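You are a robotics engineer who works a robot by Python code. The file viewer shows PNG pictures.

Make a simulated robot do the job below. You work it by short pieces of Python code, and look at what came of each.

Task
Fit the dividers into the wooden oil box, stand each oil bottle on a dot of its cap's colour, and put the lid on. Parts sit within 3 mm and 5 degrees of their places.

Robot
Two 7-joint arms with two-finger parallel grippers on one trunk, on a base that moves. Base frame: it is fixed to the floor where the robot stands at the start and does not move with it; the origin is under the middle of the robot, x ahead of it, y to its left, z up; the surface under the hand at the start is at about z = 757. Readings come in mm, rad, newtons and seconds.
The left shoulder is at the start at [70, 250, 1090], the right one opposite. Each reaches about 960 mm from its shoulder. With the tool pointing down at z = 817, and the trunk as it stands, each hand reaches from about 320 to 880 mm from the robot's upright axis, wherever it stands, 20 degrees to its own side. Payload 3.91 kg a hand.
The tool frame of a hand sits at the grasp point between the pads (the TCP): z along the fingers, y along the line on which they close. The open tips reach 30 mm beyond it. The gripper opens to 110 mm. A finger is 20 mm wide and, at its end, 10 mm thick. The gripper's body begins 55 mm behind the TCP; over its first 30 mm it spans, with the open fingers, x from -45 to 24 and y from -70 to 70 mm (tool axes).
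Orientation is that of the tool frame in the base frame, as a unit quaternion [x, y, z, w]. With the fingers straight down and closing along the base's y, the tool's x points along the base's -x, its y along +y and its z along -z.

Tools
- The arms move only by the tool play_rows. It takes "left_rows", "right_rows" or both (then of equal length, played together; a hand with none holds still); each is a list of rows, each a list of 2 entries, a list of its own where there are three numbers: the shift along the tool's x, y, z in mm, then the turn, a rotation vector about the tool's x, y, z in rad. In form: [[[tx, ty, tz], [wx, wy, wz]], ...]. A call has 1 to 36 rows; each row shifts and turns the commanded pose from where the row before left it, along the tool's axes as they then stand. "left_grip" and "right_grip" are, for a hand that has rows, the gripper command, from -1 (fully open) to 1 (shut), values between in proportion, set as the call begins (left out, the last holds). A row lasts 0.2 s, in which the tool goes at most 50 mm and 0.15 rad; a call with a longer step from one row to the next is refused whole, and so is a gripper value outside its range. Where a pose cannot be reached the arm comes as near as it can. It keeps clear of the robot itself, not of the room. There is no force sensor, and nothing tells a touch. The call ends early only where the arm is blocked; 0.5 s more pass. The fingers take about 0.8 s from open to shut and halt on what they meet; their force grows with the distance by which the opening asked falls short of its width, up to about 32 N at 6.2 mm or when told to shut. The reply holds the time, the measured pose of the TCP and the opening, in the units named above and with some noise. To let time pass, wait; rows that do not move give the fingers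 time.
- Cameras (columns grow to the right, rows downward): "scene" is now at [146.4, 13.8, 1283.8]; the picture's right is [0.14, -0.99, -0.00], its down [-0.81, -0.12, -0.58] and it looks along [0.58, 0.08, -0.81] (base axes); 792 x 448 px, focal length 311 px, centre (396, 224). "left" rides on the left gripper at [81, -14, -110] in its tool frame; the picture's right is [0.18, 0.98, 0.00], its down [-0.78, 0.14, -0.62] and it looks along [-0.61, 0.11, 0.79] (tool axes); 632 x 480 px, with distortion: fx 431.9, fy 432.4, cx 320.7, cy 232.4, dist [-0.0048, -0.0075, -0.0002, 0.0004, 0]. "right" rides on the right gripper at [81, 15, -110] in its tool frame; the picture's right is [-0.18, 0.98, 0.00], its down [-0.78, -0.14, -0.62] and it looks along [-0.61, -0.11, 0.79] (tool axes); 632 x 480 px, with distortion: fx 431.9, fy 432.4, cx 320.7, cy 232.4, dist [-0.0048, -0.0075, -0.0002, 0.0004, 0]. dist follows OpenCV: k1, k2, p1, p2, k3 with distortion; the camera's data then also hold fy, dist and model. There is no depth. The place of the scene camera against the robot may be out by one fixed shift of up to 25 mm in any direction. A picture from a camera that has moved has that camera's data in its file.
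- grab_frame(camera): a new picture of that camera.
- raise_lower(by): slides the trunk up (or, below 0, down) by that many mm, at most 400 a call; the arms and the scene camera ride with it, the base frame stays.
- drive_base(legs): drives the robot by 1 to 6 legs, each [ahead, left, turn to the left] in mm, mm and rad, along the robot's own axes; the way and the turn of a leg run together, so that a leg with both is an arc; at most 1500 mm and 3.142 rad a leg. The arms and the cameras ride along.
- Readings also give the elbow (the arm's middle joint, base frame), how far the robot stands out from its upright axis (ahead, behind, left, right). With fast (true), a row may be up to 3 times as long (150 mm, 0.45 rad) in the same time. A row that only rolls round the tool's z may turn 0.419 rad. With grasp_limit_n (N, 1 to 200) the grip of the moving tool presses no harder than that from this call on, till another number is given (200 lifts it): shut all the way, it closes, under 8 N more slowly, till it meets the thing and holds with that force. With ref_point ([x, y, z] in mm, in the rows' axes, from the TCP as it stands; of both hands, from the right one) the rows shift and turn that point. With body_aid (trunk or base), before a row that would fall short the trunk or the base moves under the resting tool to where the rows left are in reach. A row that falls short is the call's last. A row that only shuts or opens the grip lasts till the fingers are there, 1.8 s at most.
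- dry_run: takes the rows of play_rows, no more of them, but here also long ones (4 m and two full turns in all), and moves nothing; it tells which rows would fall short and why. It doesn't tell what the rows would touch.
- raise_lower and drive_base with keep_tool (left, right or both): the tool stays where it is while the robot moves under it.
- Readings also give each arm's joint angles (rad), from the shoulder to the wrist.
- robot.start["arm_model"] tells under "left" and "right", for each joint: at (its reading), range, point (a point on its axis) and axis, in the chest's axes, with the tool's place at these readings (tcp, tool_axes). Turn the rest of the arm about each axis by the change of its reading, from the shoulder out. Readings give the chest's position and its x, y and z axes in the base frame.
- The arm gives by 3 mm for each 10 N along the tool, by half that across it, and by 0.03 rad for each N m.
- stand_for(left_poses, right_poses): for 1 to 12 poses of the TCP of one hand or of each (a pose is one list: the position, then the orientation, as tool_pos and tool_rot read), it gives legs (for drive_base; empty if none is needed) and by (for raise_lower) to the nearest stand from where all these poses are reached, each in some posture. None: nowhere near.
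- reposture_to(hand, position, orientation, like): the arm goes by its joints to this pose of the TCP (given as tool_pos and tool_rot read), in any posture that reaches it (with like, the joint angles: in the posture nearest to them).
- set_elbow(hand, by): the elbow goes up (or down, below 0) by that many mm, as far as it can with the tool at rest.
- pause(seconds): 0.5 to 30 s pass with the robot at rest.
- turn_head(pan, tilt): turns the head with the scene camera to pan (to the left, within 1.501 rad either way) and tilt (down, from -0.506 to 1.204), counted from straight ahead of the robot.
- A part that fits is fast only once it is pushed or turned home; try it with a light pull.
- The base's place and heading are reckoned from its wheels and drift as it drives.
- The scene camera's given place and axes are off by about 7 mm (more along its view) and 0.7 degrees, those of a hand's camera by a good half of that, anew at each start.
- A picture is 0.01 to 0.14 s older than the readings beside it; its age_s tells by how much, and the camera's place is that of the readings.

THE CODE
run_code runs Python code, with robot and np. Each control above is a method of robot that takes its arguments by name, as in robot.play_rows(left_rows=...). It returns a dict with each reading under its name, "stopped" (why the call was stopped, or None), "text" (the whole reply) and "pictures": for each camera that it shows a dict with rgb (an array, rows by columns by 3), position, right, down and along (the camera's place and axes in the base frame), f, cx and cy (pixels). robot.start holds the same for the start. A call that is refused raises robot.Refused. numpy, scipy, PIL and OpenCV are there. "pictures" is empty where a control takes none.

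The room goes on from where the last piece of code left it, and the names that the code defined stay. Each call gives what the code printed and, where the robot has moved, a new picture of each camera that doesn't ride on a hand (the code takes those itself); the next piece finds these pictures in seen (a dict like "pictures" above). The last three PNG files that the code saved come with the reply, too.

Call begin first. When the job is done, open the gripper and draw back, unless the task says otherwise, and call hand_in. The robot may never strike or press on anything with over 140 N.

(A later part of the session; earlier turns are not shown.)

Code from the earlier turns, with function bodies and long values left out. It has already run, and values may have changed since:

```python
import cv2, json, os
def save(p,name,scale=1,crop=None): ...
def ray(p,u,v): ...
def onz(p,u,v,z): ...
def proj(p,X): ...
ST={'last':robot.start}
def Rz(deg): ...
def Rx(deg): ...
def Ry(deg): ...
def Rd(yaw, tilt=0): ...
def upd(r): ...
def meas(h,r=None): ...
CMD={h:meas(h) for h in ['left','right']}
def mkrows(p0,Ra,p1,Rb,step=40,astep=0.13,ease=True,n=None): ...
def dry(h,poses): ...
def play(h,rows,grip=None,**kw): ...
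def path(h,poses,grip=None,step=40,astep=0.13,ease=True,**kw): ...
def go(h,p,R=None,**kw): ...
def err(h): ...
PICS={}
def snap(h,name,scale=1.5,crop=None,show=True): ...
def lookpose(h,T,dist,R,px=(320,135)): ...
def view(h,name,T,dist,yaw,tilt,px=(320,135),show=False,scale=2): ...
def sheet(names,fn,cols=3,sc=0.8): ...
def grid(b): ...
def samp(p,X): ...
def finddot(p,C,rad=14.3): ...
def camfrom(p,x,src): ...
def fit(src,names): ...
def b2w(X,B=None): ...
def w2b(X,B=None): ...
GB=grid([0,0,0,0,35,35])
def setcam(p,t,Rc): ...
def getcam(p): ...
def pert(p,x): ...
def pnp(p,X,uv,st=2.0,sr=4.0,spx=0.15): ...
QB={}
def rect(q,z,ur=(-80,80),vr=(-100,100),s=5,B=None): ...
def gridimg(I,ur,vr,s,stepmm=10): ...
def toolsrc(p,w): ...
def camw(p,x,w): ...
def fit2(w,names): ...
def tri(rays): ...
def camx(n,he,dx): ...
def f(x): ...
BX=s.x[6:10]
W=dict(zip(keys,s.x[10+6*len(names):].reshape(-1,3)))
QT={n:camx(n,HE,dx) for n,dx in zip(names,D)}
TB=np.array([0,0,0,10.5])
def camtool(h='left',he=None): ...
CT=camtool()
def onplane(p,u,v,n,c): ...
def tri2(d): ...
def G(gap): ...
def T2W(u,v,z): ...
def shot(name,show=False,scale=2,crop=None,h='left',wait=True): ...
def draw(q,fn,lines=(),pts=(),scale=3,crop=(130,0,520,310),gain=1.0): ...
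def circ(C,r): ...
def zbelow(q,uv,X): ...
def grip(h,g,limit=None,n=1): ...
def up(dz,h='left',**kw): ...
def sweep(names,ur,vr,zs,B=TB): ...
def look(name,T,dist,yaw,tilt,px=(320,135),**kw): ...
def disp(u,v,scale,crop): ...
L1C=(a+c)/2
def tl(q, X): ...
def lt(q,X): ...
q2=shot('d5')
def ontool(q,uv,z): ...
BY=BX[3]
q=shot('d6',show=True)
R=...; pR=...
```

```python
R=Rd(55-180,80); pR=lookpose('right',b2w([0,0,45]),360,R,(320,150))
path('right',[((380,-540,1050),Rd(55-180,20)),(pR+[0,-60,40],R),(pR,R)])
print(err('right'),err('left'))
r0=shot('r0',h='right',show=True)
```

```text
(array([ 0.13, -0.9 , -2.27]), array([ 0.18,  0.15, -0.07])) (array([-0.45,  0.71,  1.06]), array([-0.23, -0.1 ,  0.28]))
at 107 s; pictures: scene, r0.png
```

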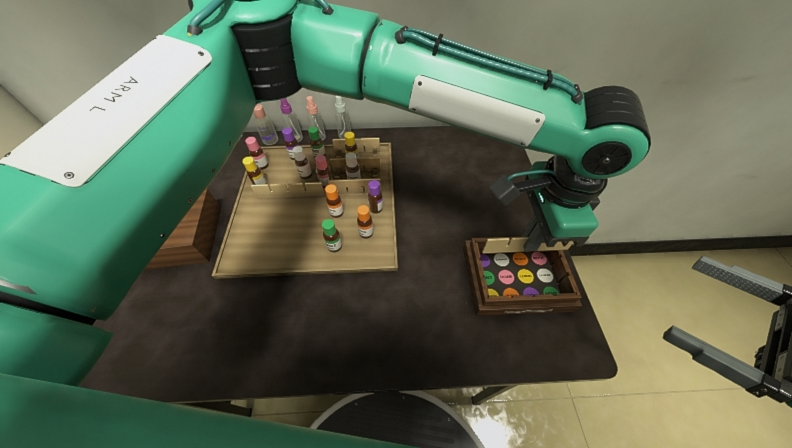

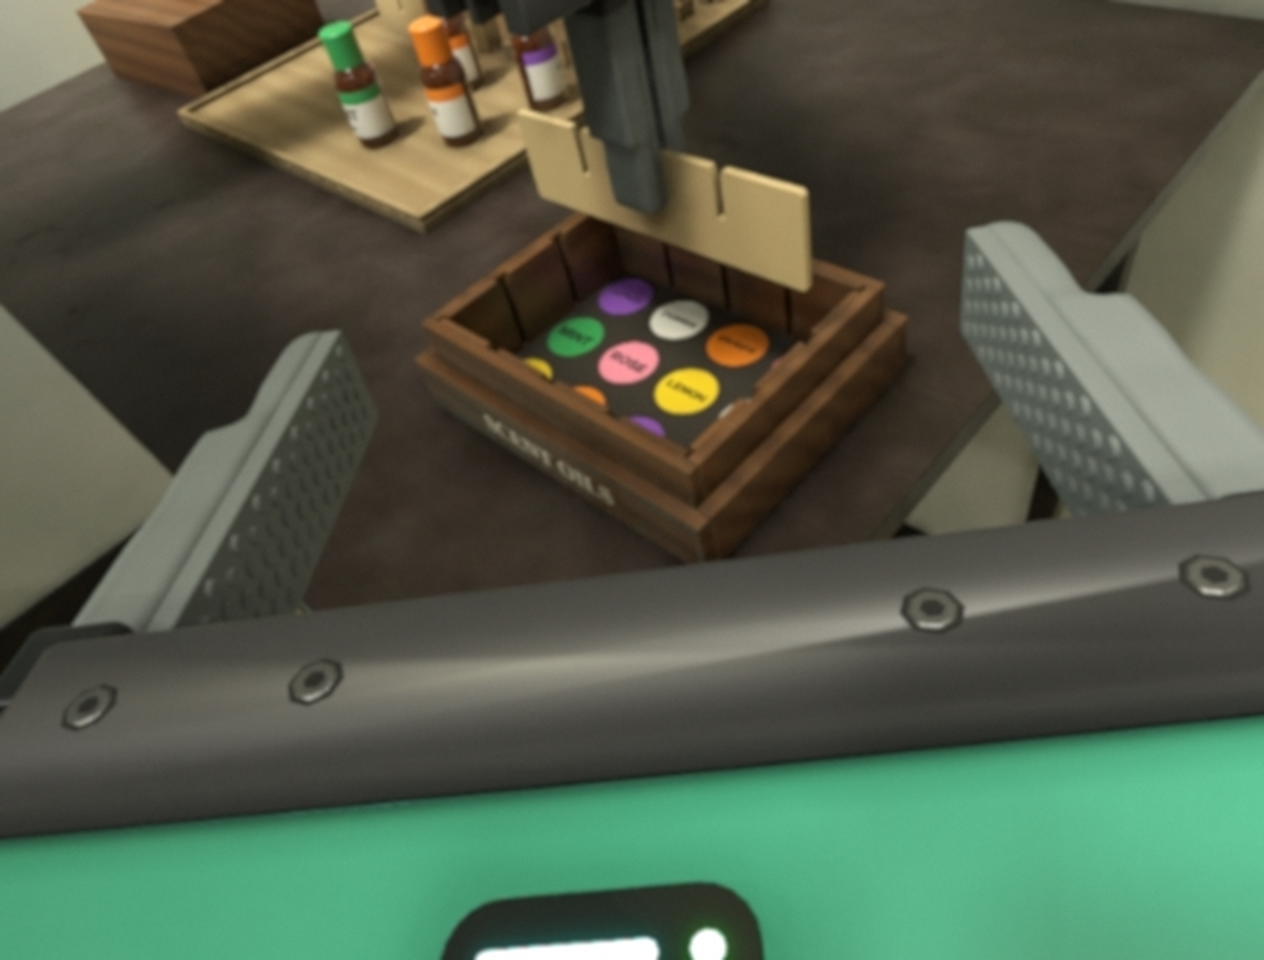

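```python
def dotsin(q,qmin=0.8,ks=range(12)):
    o=[]
    for k in ks:
        C=b2w(GB[k]); uv=proj(q,C)[0]
        if not(10<uv[0]<622 and 10<uv[1]<290): continue
        c,r,g=finddot(q,C,13.4)
        if g>qmin and abs(r-13.4)<0.5: o.append((k,proj(q,c)[0]))
    return o
def locate(name,verbose=True,sr=2.0,st=2.0):
    q=QT[name]; o=dotsin(q)
    if len(o)<2: print('few dots',len(o)); return None
    q2,x,rms=pnp(q,b2w(GB[[a[0] for a in o]]),np.array([a[1] for a in o]),st=st,sr=sr,spx=0.12)
    t,Rc=getcam(q2); ct,cR=getcam(CT); Rt=Rc@cR.T; tt=t-Rt@ct
    q2['T']=(tt,Rt); QB[name]=q2
    if verbose: print(name,'dots',[a[0] for a in o],'corr',x,'rms %.2f'%rms,'tcp in box',w2b(tt),'cmd',w2b(PICS[name]['cp']))
    return q2
go('left',b2w([17.5,0,93]),step=8)
shot('d7'); q=locate('d7'); 
DIV=lambda L,z0,H=38,x0=0,y0=0: np.array([[x0+L/2,y0,z0],[x0+L/2,y0,z0+H],[x0-L/2,y0,z0+H],[x0-L/2,y0,z0]])
print(w2b(tl(q,DIV(140.5,8.5,y0=-0.2))))
r1=shot('r1',h='right',wait=False)
def boxlines():
    L=[]
    for (a,b_,z) in [(58.7,76.2,40),(53.7,71.3,40)]:
        L.append(b2w([[a,b_,z],[a,-b_,z],[-a,-b_,z],[-a,b_,z],[a,b_,z]]))
    return L
# right camera pose from box corners and dots
uv=np.array([(423,323),(694,471),(885,285),(577,337),(629,362),(686,391),(737,345),(679,320),(626,297)]); uv=(uv+.5)/2-.5
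X=b2w([[-58.7,76.2,40],[-58.7,-76.2,40],[58.7,-76.2,40],GB[7],GB[6],GB[5],GB[9],GB[10],GB[11]])
qr,x,rms=pnp(r0,X,uv,st=8,sr=15,spx=0.5); print(x,rms)
def relocr(name):
    global QR
    q=setcam(PICS[name],*getcam(QR)); o=dotsin(q,0.75)
    q2,x,rms=pnp(q,b2w(GB[[a[0] for a in o]]),np.array([a[1] for a in o]),st=1.0,sr=1.5,spx=0.15)
    print('right',[a[0] for a in o],x,rms); QB[name]=q2; return q2
QR=qr; qr=relocr('r1')
D_=tl(q,DIV(140.5,8.5,y0=-1.7))
draw(qr,'a.png',boxlines()+[np.vstack([D_,D_[:1]])],scale=5,crop=(200,40,460,250),gain=1.3)
draw(qr,'b.png',[],scale=5,crop=(200,40,460,250),gain=1.3)
```

```text
d7 dots [0, 1, 2, 5, 6] corr [ 0.38  0.45  0.01 -0.28 -0.06  1.6 ] rms 0.04 tcp in box [17.28  0.47 93.05] cmd [17.5 -0.  93. ]
[[ 16.76  70.69  84.37]
 [ 16.81  70.6   46.37]
 [ 17.46 -69.9   46.73]
 [ 17.41 -69.8   84.73]]
[ -8.3    1.39  -2.94  -4.47 -17.24  -6.98] 0.27350220997889285
right [11] [ 0.02 -0.27 -0.31 -0.37  0.1  -0.12] 0.006300674377953124
at 109 s; pictures: scene, a.png, b.png
```

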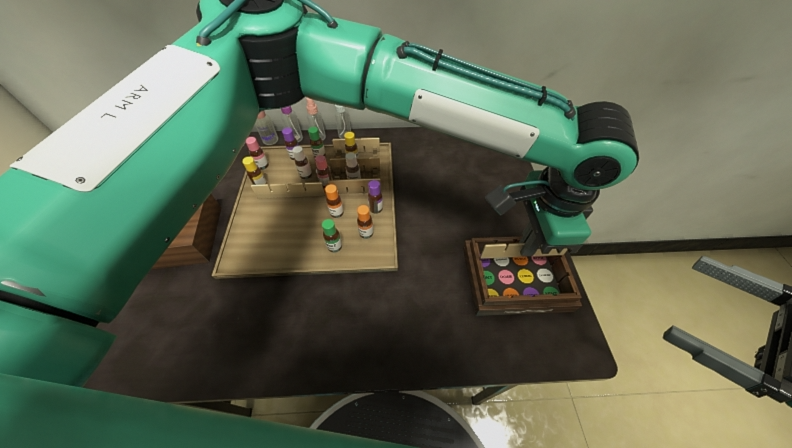

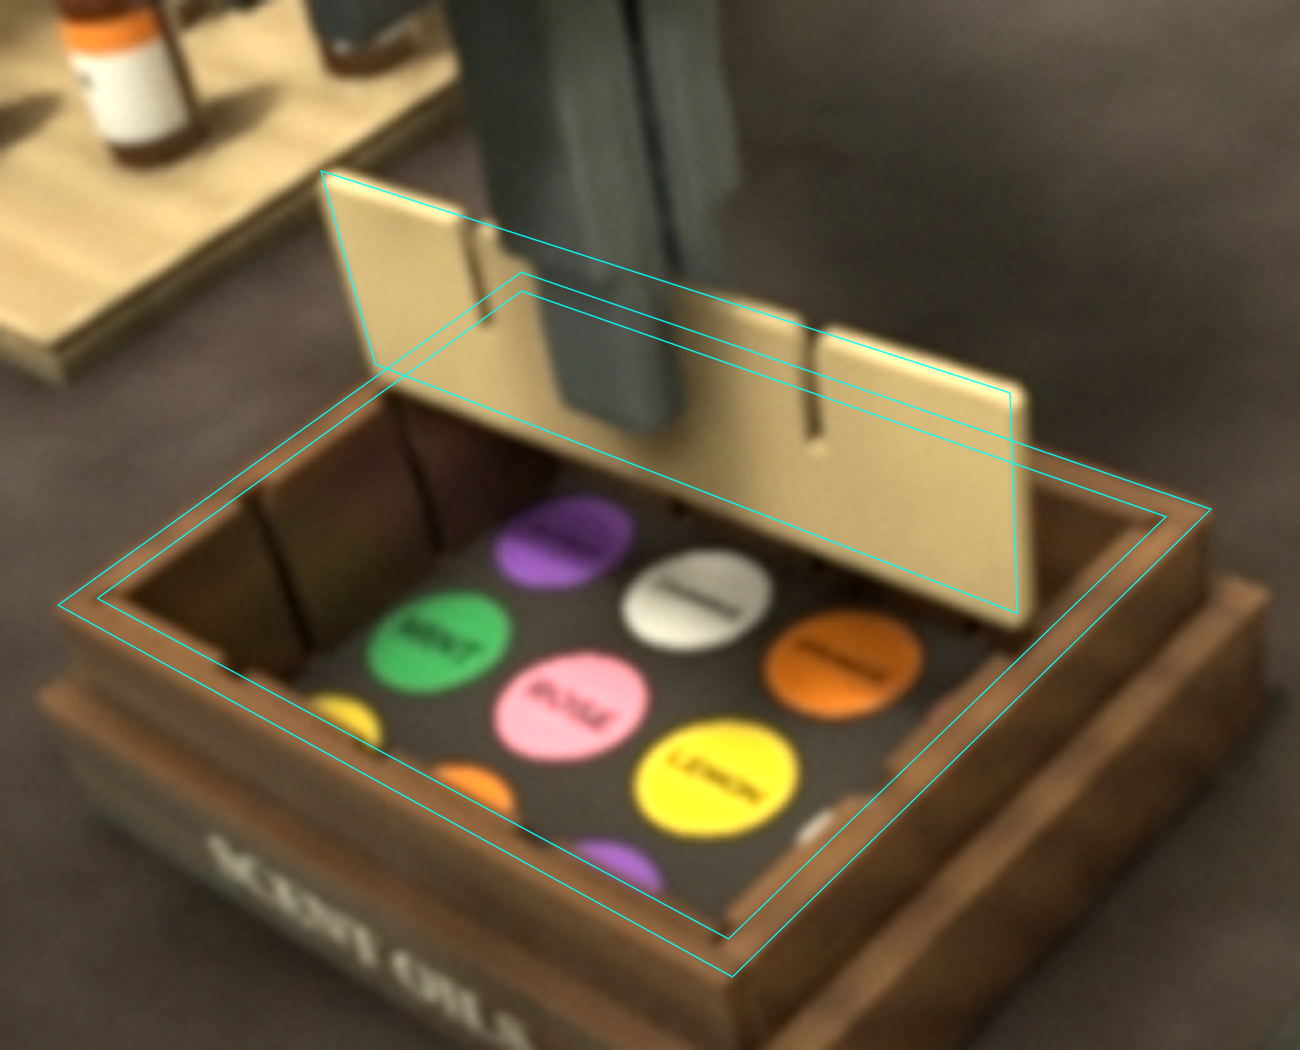

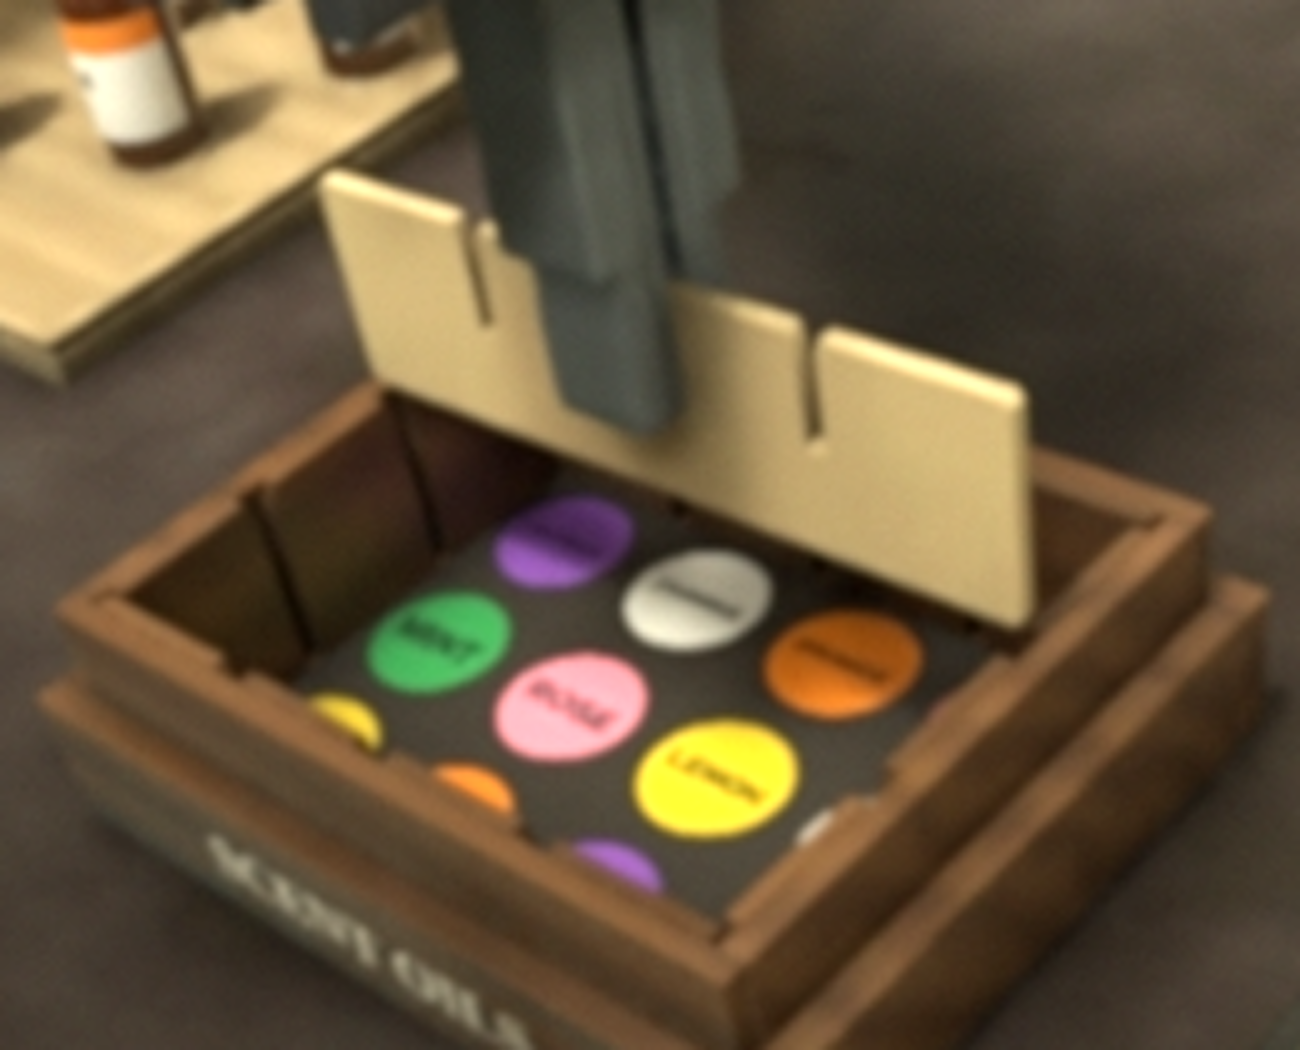

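```python
def dual(name,fn='a.png',rc=(200,40,460,250),rs=3.6):
    q=shot(name); r_=shot(name+'r',h='right',wait=False)
    A=draw(r_,None,scale=rs,crop=rc,gain=1.3); B=draw(q,None,scale=A.shape[0]/300,crop=(210,0,440,300),gain=1.2)
    B=cv2.resize(B,(B.shape[1],A.shape[0]))
    save(np.hstack([A,B]),fn); print('err',err('left'),'gap',ST['last']['left_finger_gap']); return q
go('left',b2w([17.9,-0.3,90]),step=3)
go('left',b2w([17.9,-0.3,82]),step=2)
dual('d8'); q=locate('d8')
```

```text
err (array([-1.2 ,  0.84,  0.66]), array([-0.23, -0.1 ,  0.28])) gap 2.4
d8 dots [0, 1, 2, 5, 6] corr [ 0.58  0.47  0.01 -0.07 -0.46  1.56] rms 0.05 tcp in box [17.62  0.43 82.28] cmd [17.9 -0.3 82. ]
at 112 s; pictures: scene, a.png
```

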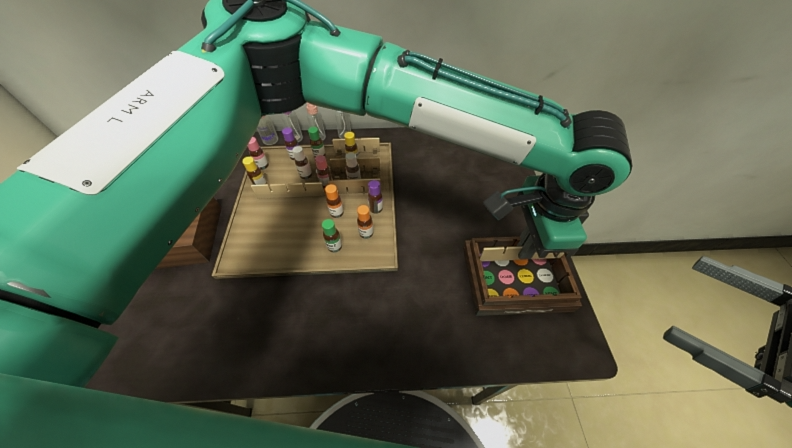

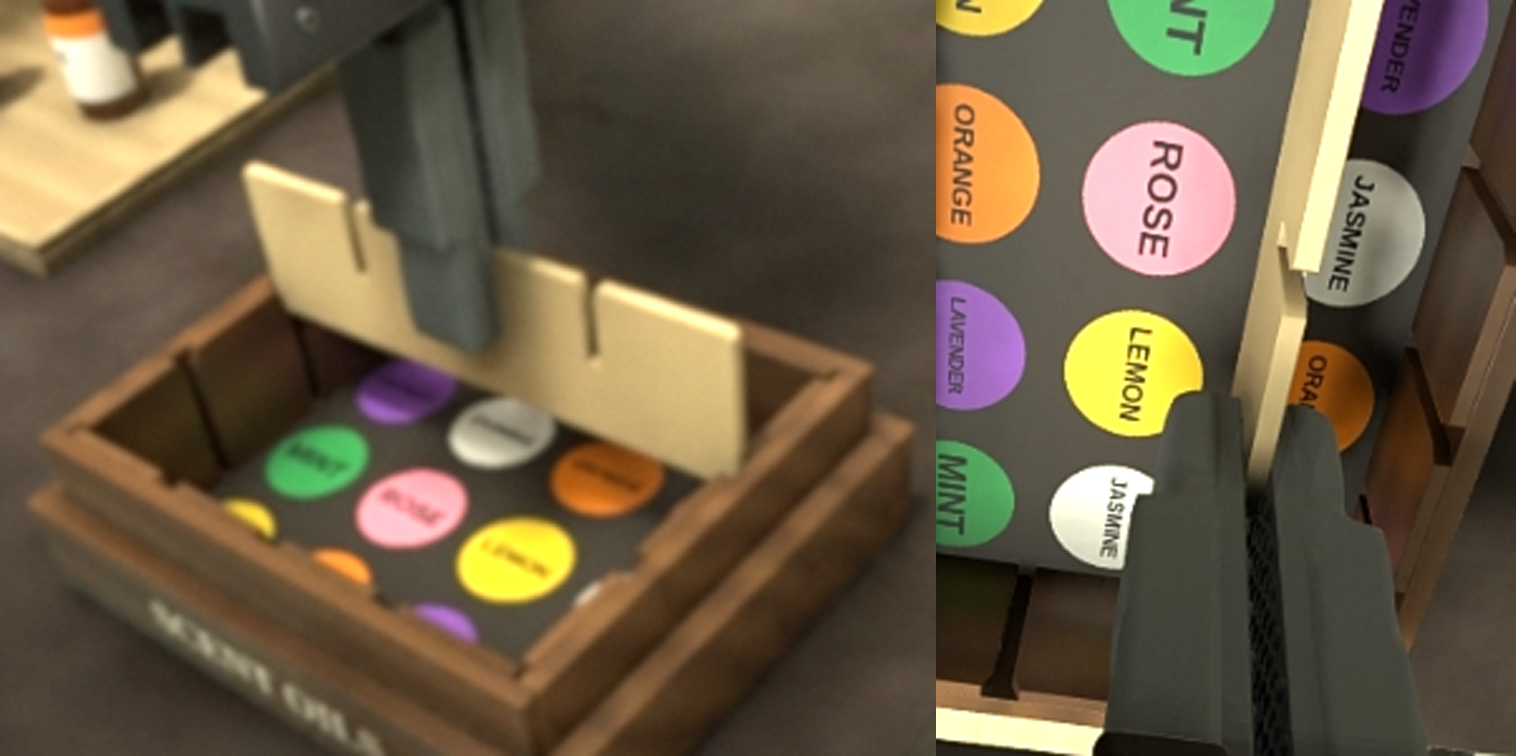

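```python
go('left',b2w([17.9,-0.4,66]),step=3)
shot('d9'); q=locate('d9')
go('left',b2w([17.9,-0.4,51]),step=3)
dual('d10'); q=locate('d10')
def strip(names,fn,crop=(320,70,390,150),scale=4):
    save(np.hstack([draw(PICS[n],None,scale=scale,crop=crop) for n in names]),fn)
strip(['d5','d7','d8','d9','d10'],'b.png')
```

```text
d9 dots [0, 1, 2, 5, 6] corr [-0.02  0.39 -0.32 -0.11 -0.33  0.64] rms 0.06 tcp in box [17.47  0.44 66.3 ] cmd [17.9 -0.4 66. ]
err (array([-0.12,  0.33, -0.64]), array([-0.23, -0.1 ,  0.19])) gap 2.4
d10 dots [0, 1, 2, 6] corr [-0.06  0.77 -0.51 -0.52 -0.02  1.04] rms 0.05 tcp in box [17.46  0.5  50.6 ] cmd [17.9 -0.4 51. ]
at 116 s; pictures: scene, a.png, b.png
```

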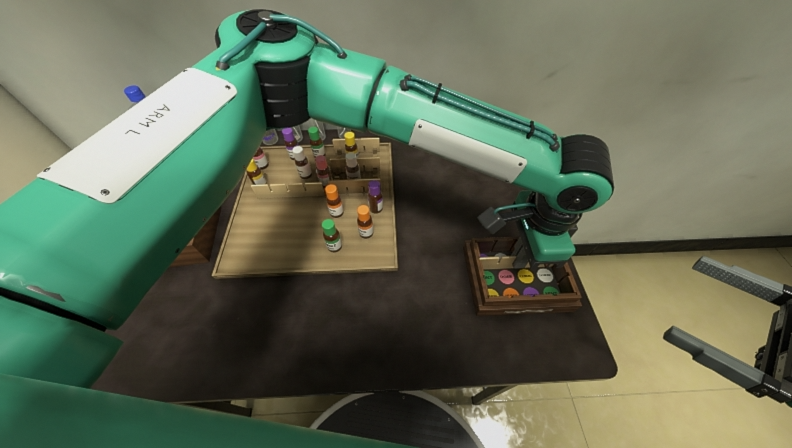

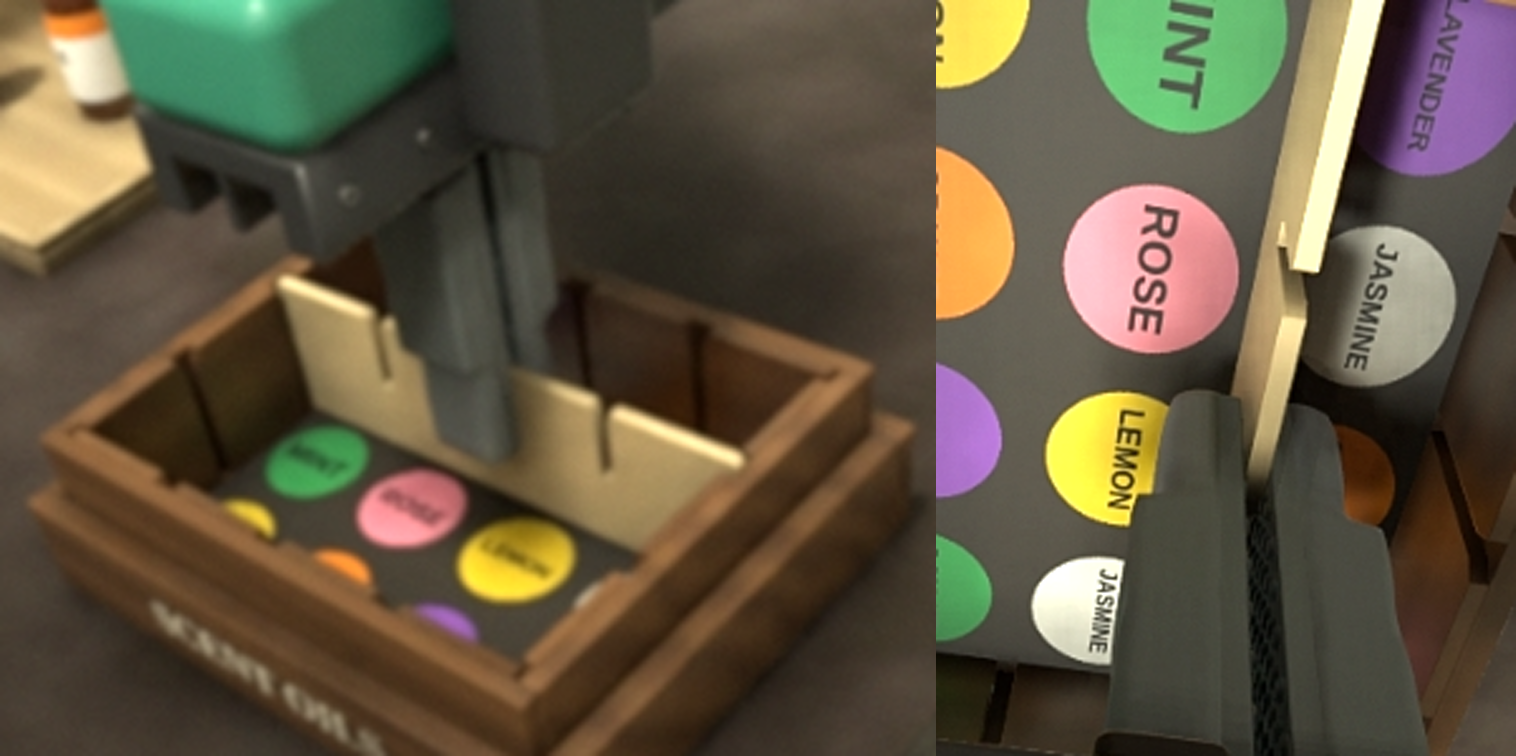

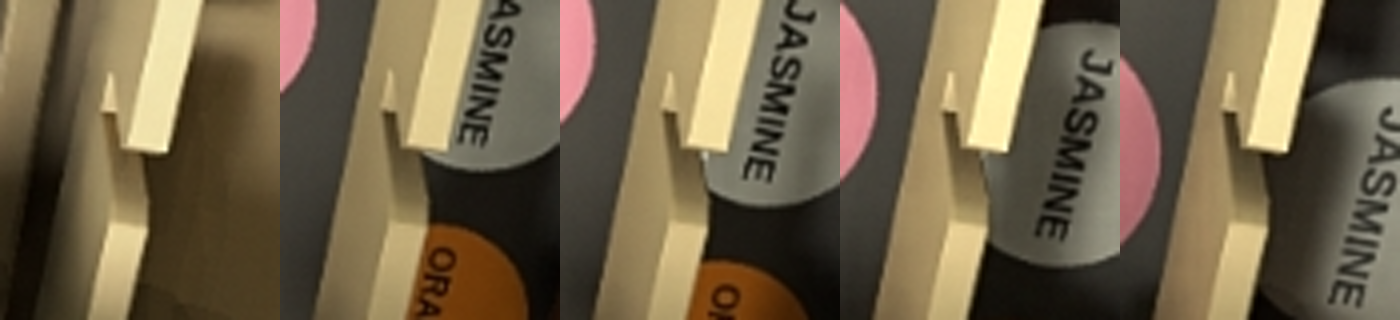

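```python
for i,z in enumerate([48.5,47,45.5]):
    go('left',b2w([17.9,-0.4,z]),step=2)
    shot('e%d'%i); q=locate('e%d'%i)
dual('e3'); strip(['d10','e0','e1','e2'],'b.png')
```

```text
e0 dots [0, 1, 2, 6] corr [ 0.57  0.33 -0.09  0.02  0.02  1.41] rms 0.04 tcp in box [17.96  0.66 48.49] cmd [17.9 -0.4 48.5]
e1 dots [0, 1, 2, 6] corr [ 0.58  0.3   0.31  0.02 -0.07  1.26] rms 0.04 tcp in box [17.9   0.64 48.4 ] cmd [17.9 -0.4 47. ]
e2 dots [0, 1, 2, 6] corr [ 0.59  0.3   0.77 -0.25 -0.06  1.21] rms 0.05 tcp in box [17.85  0.63 48.35] cmd [17.9 -0.4 45.5]
err (array([-0.22,  1.23,  2.06]), array([-0.31, -0.19,  0.19])) gap 2.3
at 120 s; pictures: scene, a.png, b.png
```

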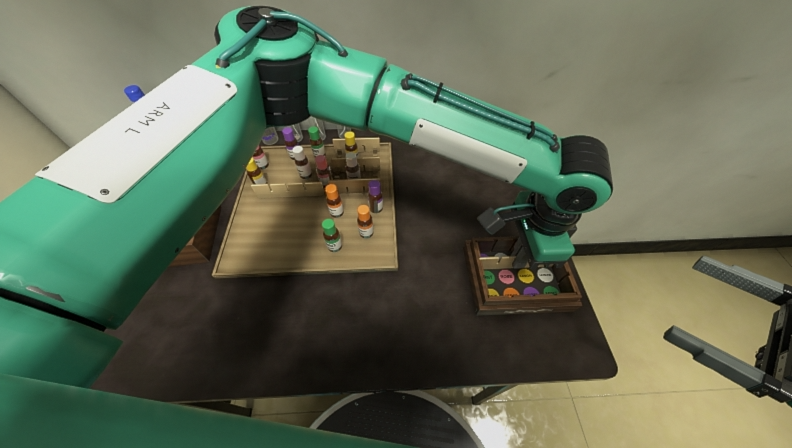

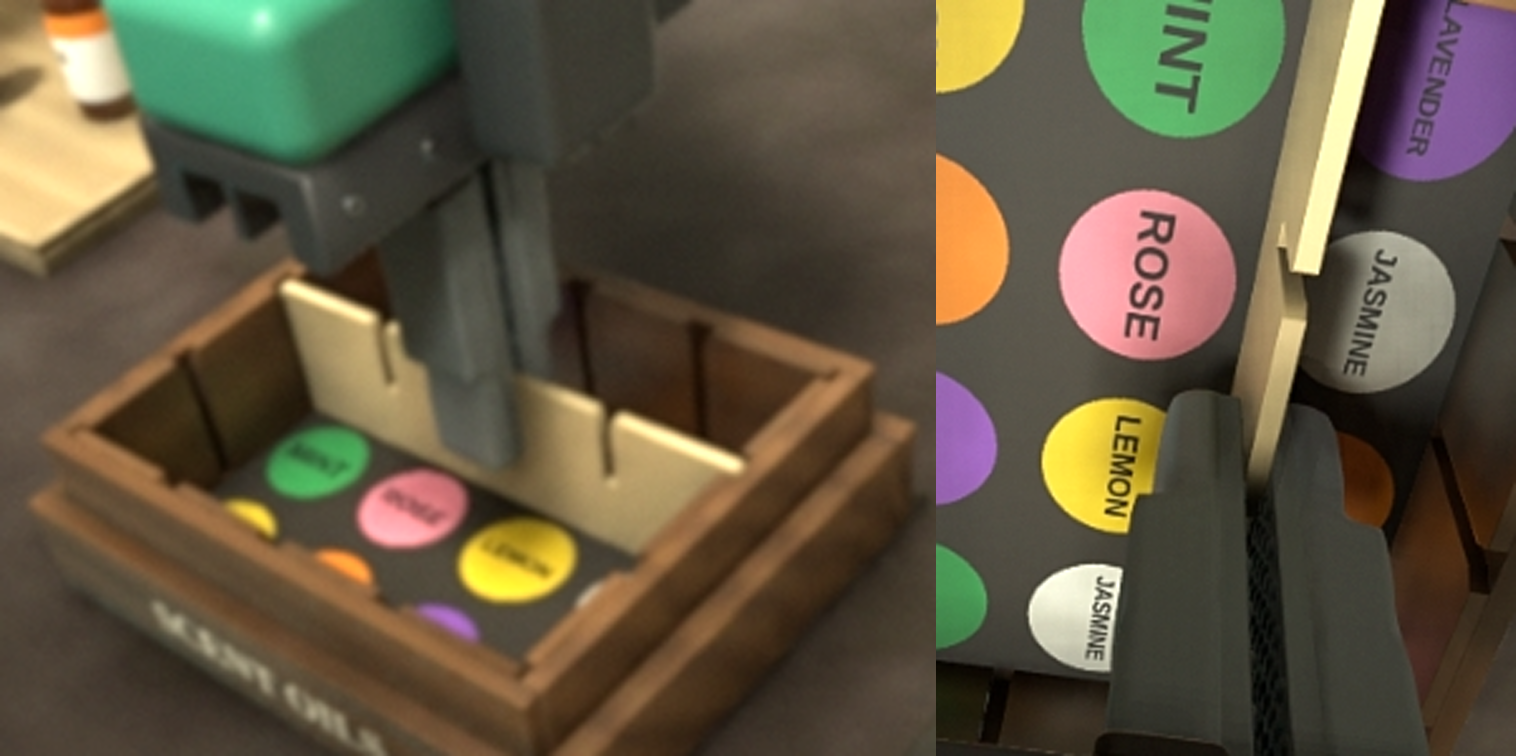

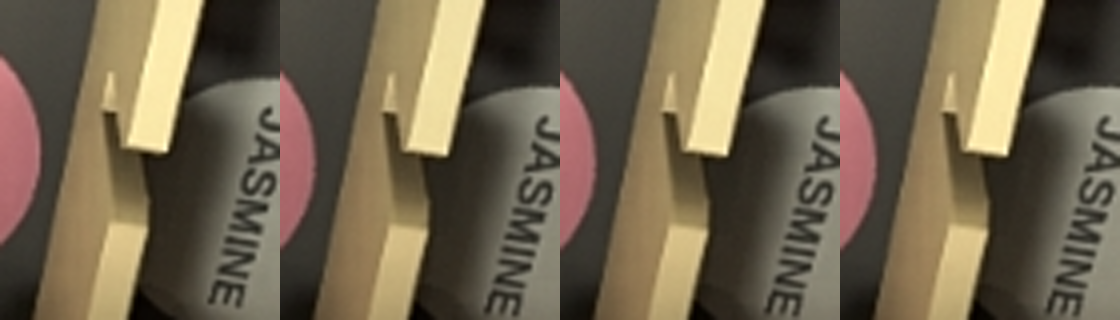

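```python
go('left',b2w([17.9,-0.4,48]),step=3)
print(grip('left',G(14)))
up(50,step=12); up(100)
L2C=(W['L2l']+W['L2r'])/2; L2C[2]=804.5
q=look('f0',L2C,270,-79,20,px=(320,140))
draw(q,'a.png',[[W['L2r'],W['L2l']]],scale=3.5,crop=(200,0,450,290))
```

```text
14.3
at 128 s; pictures: scene, a.png
```

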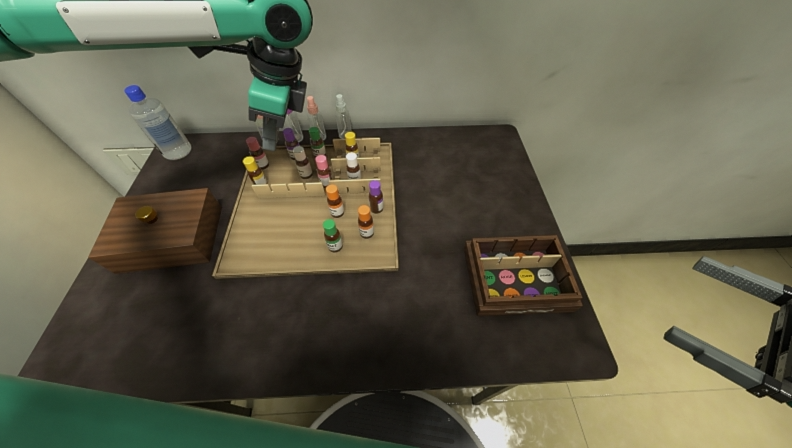

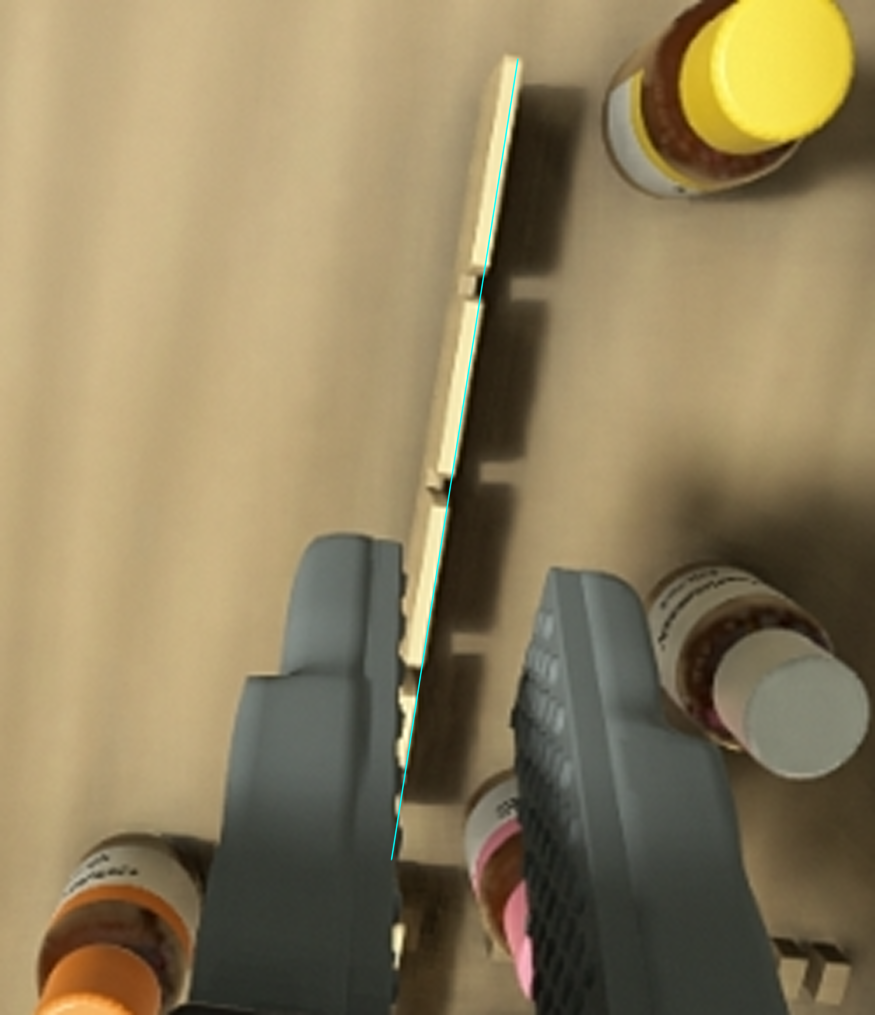

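```python
P_=np.array([onz(q,*disp(u,v,3.5,(200,0)),804.5) for u,v in [(512,56),(480,268),(473,301),(445,477),(439,506),(414,667),(410,697)]])
print(w2b(P_,TB))
s_=np.array([70.3,38,32,3,-3,-32,-38]); A=np.polyfit(s_,P_[:,:2],1); print(A,np.linalg.norm(A[0]))
L2C=np.array([*A[1],804.5]); L2Y=np.degrees(np.arctan2(-A[0][0],A[0][1])); print(L2C,L2Y)
path('left',[(L2C+[0,0,90],Rd(L2Y-90))],grip=G(16))
go('left',L2C+[0,0,42],step=15)
q=shot('f1'); print(err('left'),ST['last']['left_finger_gap'])
draw(q,'a.png',[tl(q,[[-70,0,42],[70,0,42]])],pts=[tl(q,[x,0,42]) for x in [38,32,3,-3,-32,-38]],scale=3.3,crop=(200,0,450,300))
```

```text
[[584.25 254.3  804.5 ]
 [585.02 221.4  804.5 ]
 [584.8  215.98 804.5 ]
 [585.22 186.17 804.5 ]
 [585.05 181.02 804.5 ]
 [585.57 151.53 804.5 ]
 [585.79 145.84 804.5 ]]
[[ -0.19   0.98]
 [541.95 287.26]] 1.0018076528214979
[541.95 287.26 804.5 ] 11.200694175362269
(array([1.15, 0.44, 1.1 ]), array([ 0.12, -0.4 , -0.01])) 16.4
at 132 s; pictures: scene, a.png
```

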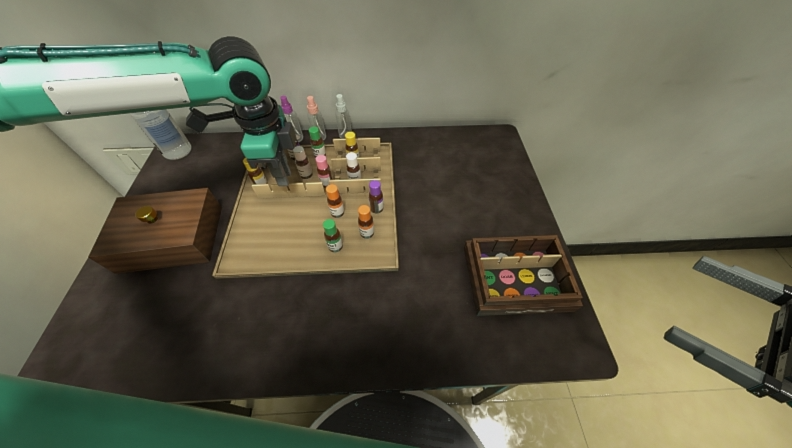

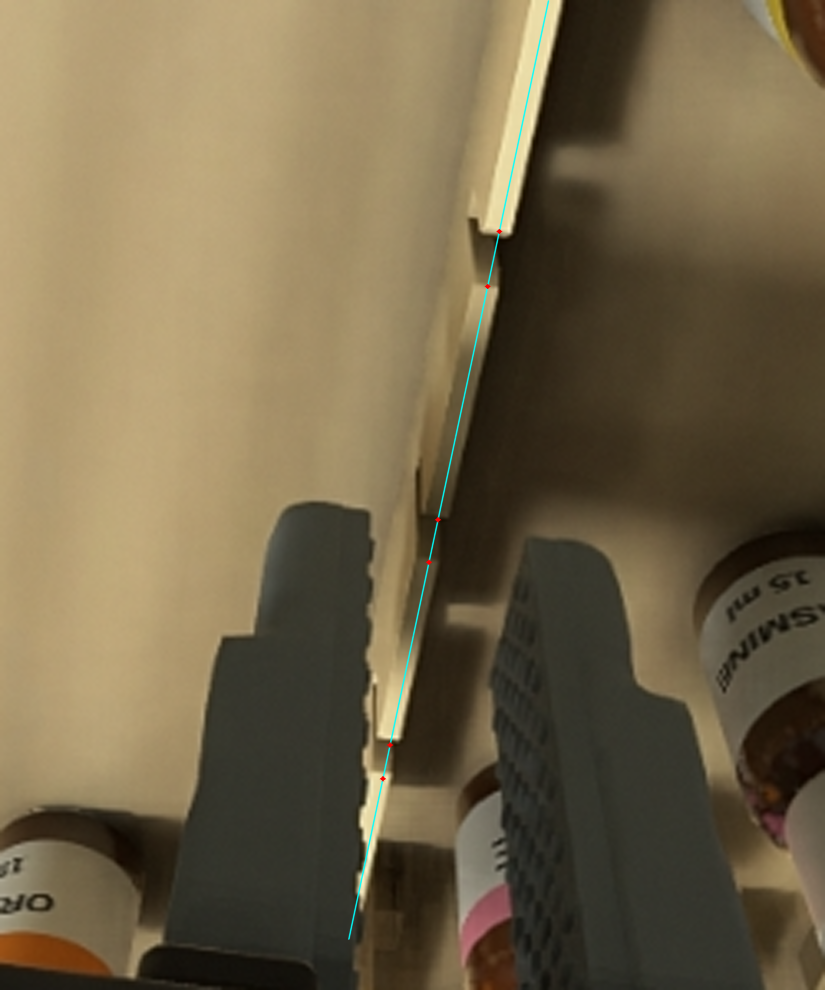

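```python
go('left',L2C+[0,0,8],step=8)
q=shot('f2')
print(grip('left',1,limit=7),grip('left',1,limit=200))
up(15,step=5); up(110,step=20)
shot('f3')
go('left',b2w([-17.5,0,170]),Rd(BY-90),step=25)
go('left',b2w([-17.3,-0.4,95]),step=15)
dual('f4'); q=locate('f4'); strip(['d5','d7','f2','f3','f4'],'b.png')
```

```text
2.5 2.5
err (array([-1.73,  1.56,  0.26]), array([-0.22, -0.26,  0.03])) gap 2.5
f4 dots [1, 2] corr [ 0.03  0.32  0.03  0.05 -0.01 -0.18] rms 0.01 tcp in box [-18.48   0.9   95.27] cmd [-17.3  -0.4  95. ]
at 147 s; pictures: scene, a.png, b.png
```

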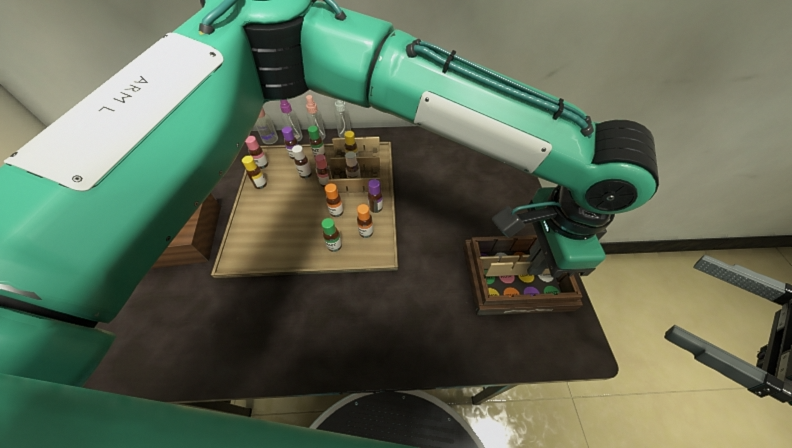

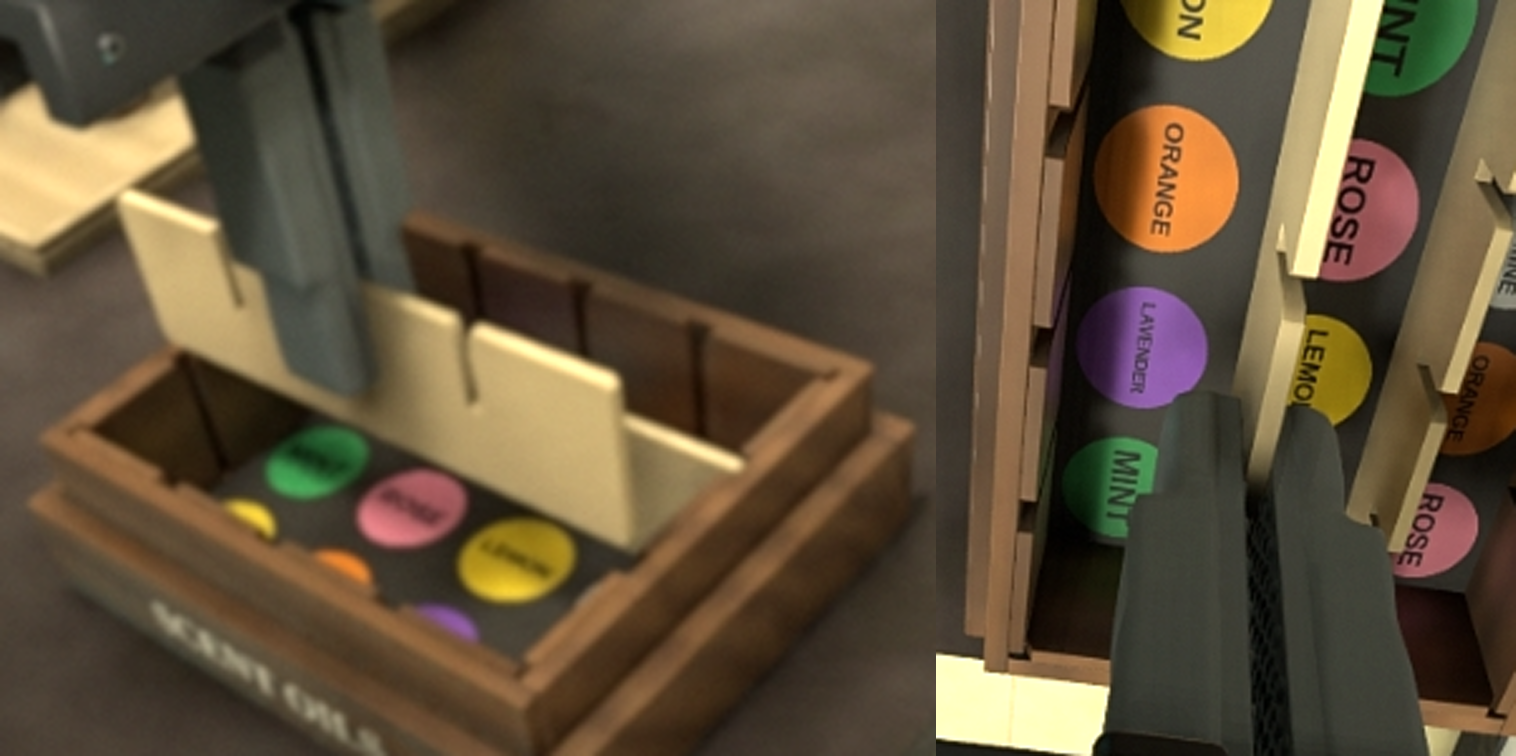

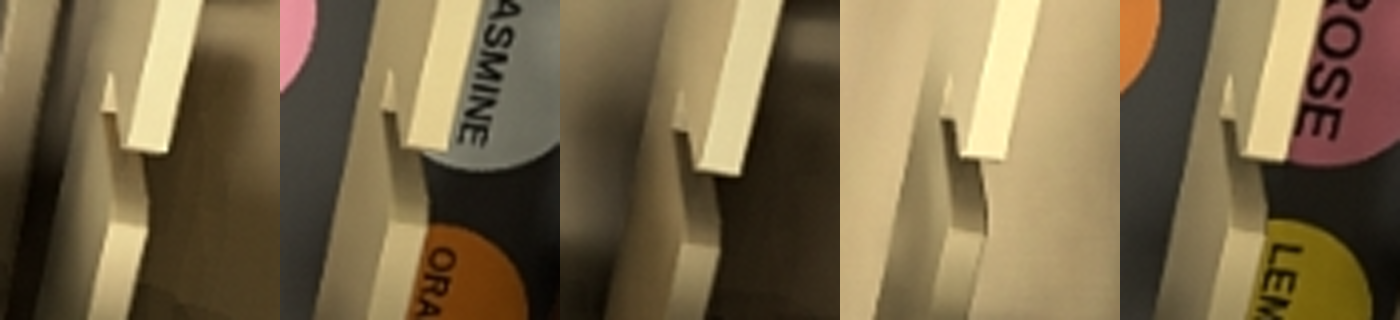

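```python
def nudge(d,h='left',**kw): return go(h,CMD[h][0]+Rz(BX[3])@np.array(d,float),**kw)
nudge([1.1,-0.3,-3],step=3)
shot('f5'); q=locate('f5')
nudge([0,0,-9],step=2)
dual('f6'); q=locate('f6'); strip(['f4','f5','f6'],'b.png')
```

```text
f5 dots [1, 2] corr [ 0.17  0.52 -0.27  0.14 -0.03 -0.21] rms 0.01 tcp in box [-16.8   -0.09  91.4 ] cmd [-16.2  -0.7  92. ]
err (array([-0.47,  0.85,  0.56]), array([-0.23, -0.1 , -0.14])) gap 2.5
f6 dots [1, 2] corr [-0.43  1.11  0.57  0.07  0.06  1.76] rms 0.06 tcp in box [-16.64   0.99  83.92] cmd [-16.2  -0.7  83. ]
at 151 s; pictures: scene, a.png, b.png
```

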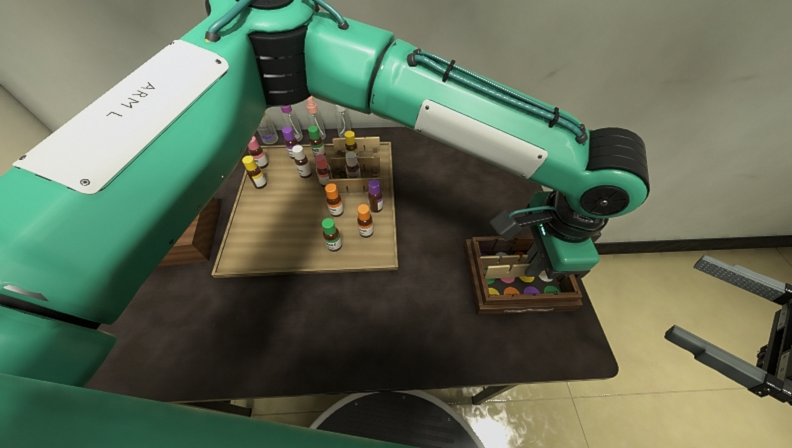

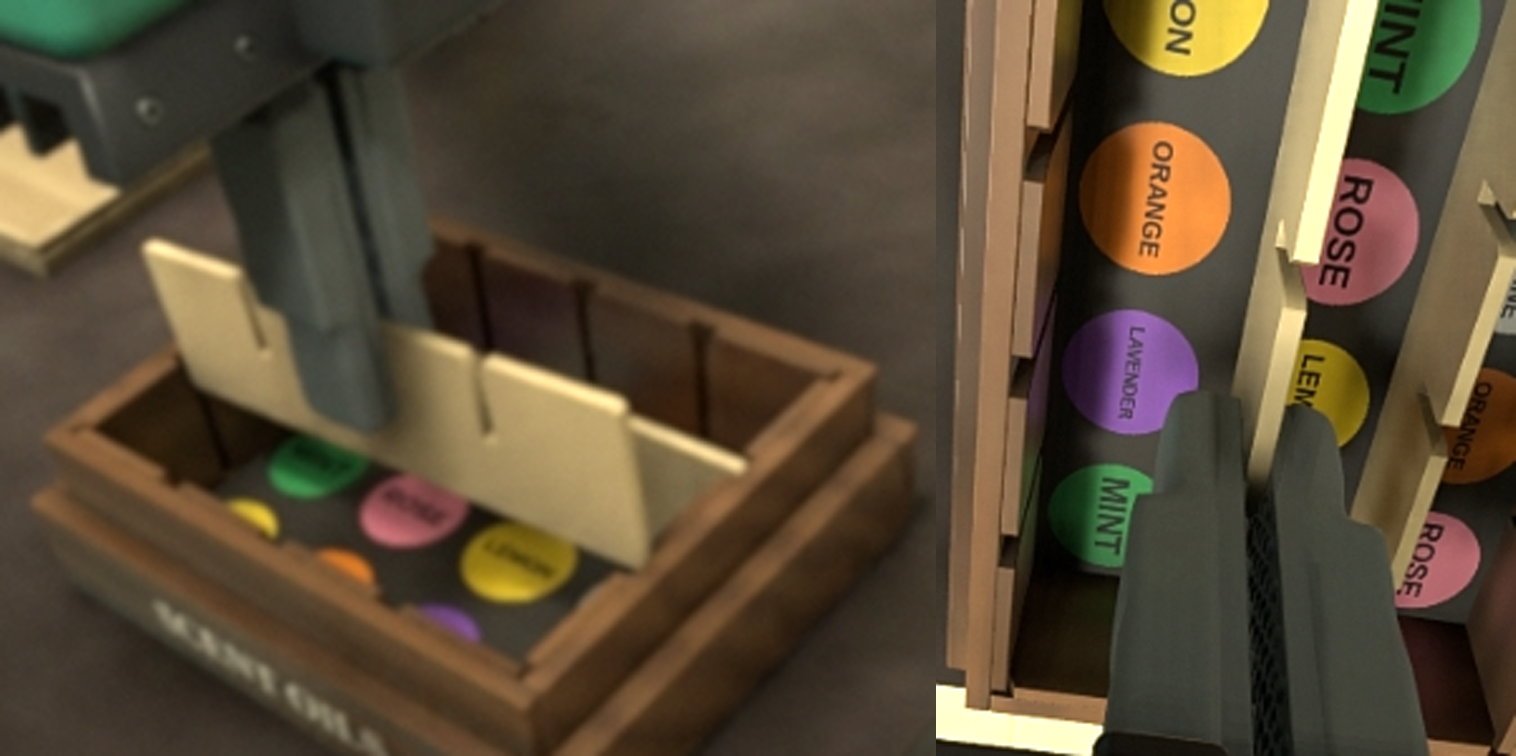

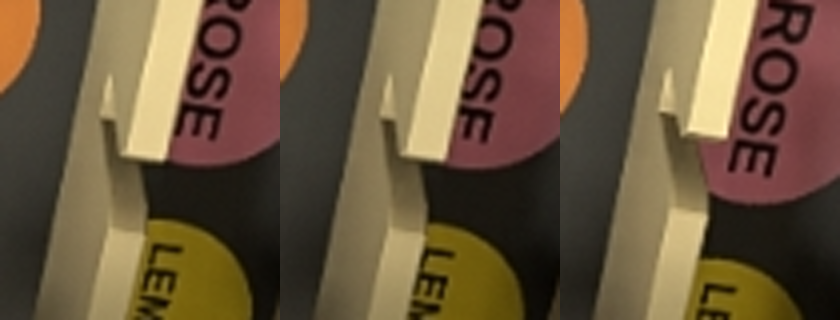

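```python
nudge([0,0,16],step=4)
q=shot('f7'); q=locate('f7'); r_=shot('f7r',h='right',wait=False)
def dotsin(q,qmin=0.8,ks=range(12),tol=0.5):
    o=[]
    for k in ks:
        C=b2w(GB[k]); uv=proj(q,C)[0]
        if not(10<uv[0]<622 and 10<uv[1]<290): continue
        c,r,g=finddot(q,C,13.4)
        if g>qmin and abs(r-13.4)<tol: o.append((k,proj(q,c)[0]))
    return o
def shiftof(a,b,crop):
    x0,y0,x1,y1=crop; A=PICS[a]['rgb'][y0:y1,x0:x1].mean(-1).astype(np.float32); B=PICS[b]['rgb'][y0:y1,x0:x1].mean(-1).astype(np.float32)
    M=np.eye(2,3,dtype=np.float32); cc,M=cv2.findTransformECC(A,B,M,cv2.MOTION_TRANSLATION,(3,100,1e-6),None,3); return M[:,2],round(cc,3)
for n in ['d8r','e3r','f4r','f6r','f7r']: print(n,'box',shiftof('r1',n,(235,195,330,250)),shiftof('r1',n,(425,130,465,190)),'tray',shiftof('r1',n,(85,40,200,115)))
qr=setcam(PICS['f7r'],*getcam(QB['r1']))
D_=tl(q,DIV(140.5,8.5,40,y0=-1.7))
draw(qr,'a.png',boxlines()+[np.vstack([D_,D_[:1]])],scale=6,crop=(200,60,420,230),gain=1.3)
```

```text
f7 dots [1, 2] corr [ 0.13  0.88  0.18  0.13 -0.04  1.15] rms 0.04 tcp in box [-16.55   0.49  98.58] cmd [-16.2  -0.7  99. ]
d8r box (array([ 0.19, -0.18], dtype=float32), 0.989) (array([ 0.12, -0.13], dtype=float32), 0.995) tray (array([ 0.16, -0.09], dtype=float32), 0.998)
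e3r box (array([ 0.72, -0.12], dtype=float32), 0.993) (array([ 0.41, -0.12], dtype=float32), 0.971) tray (array([0.44, 0.05], dtype=float32), 0.988)
f4r box (array([0.79, 0.2 ], dtype=float32), 0.922) (array([ 0.2 , -0.21], dtype=float32), 0.987) tray (array([-0.89,  0.77], dtype=float32), 0.879)
f6r box (array([1.35, 0.12], dtype=float32), 0.876) (array([1.11, 0.1 ], dtype=float32), 0.994) tray (array([-1.35,  0.51], dtype=float32), 0.901)
f7r box (array([ 1.15, -0.02], dtype=float32), 0.944) (array([0.87, 0.02], dtype=float32), 0.996) tray (array([0.11, 0.51], dtype=float32), 0.959)
at 153 s; pictures: scene, a.png
```

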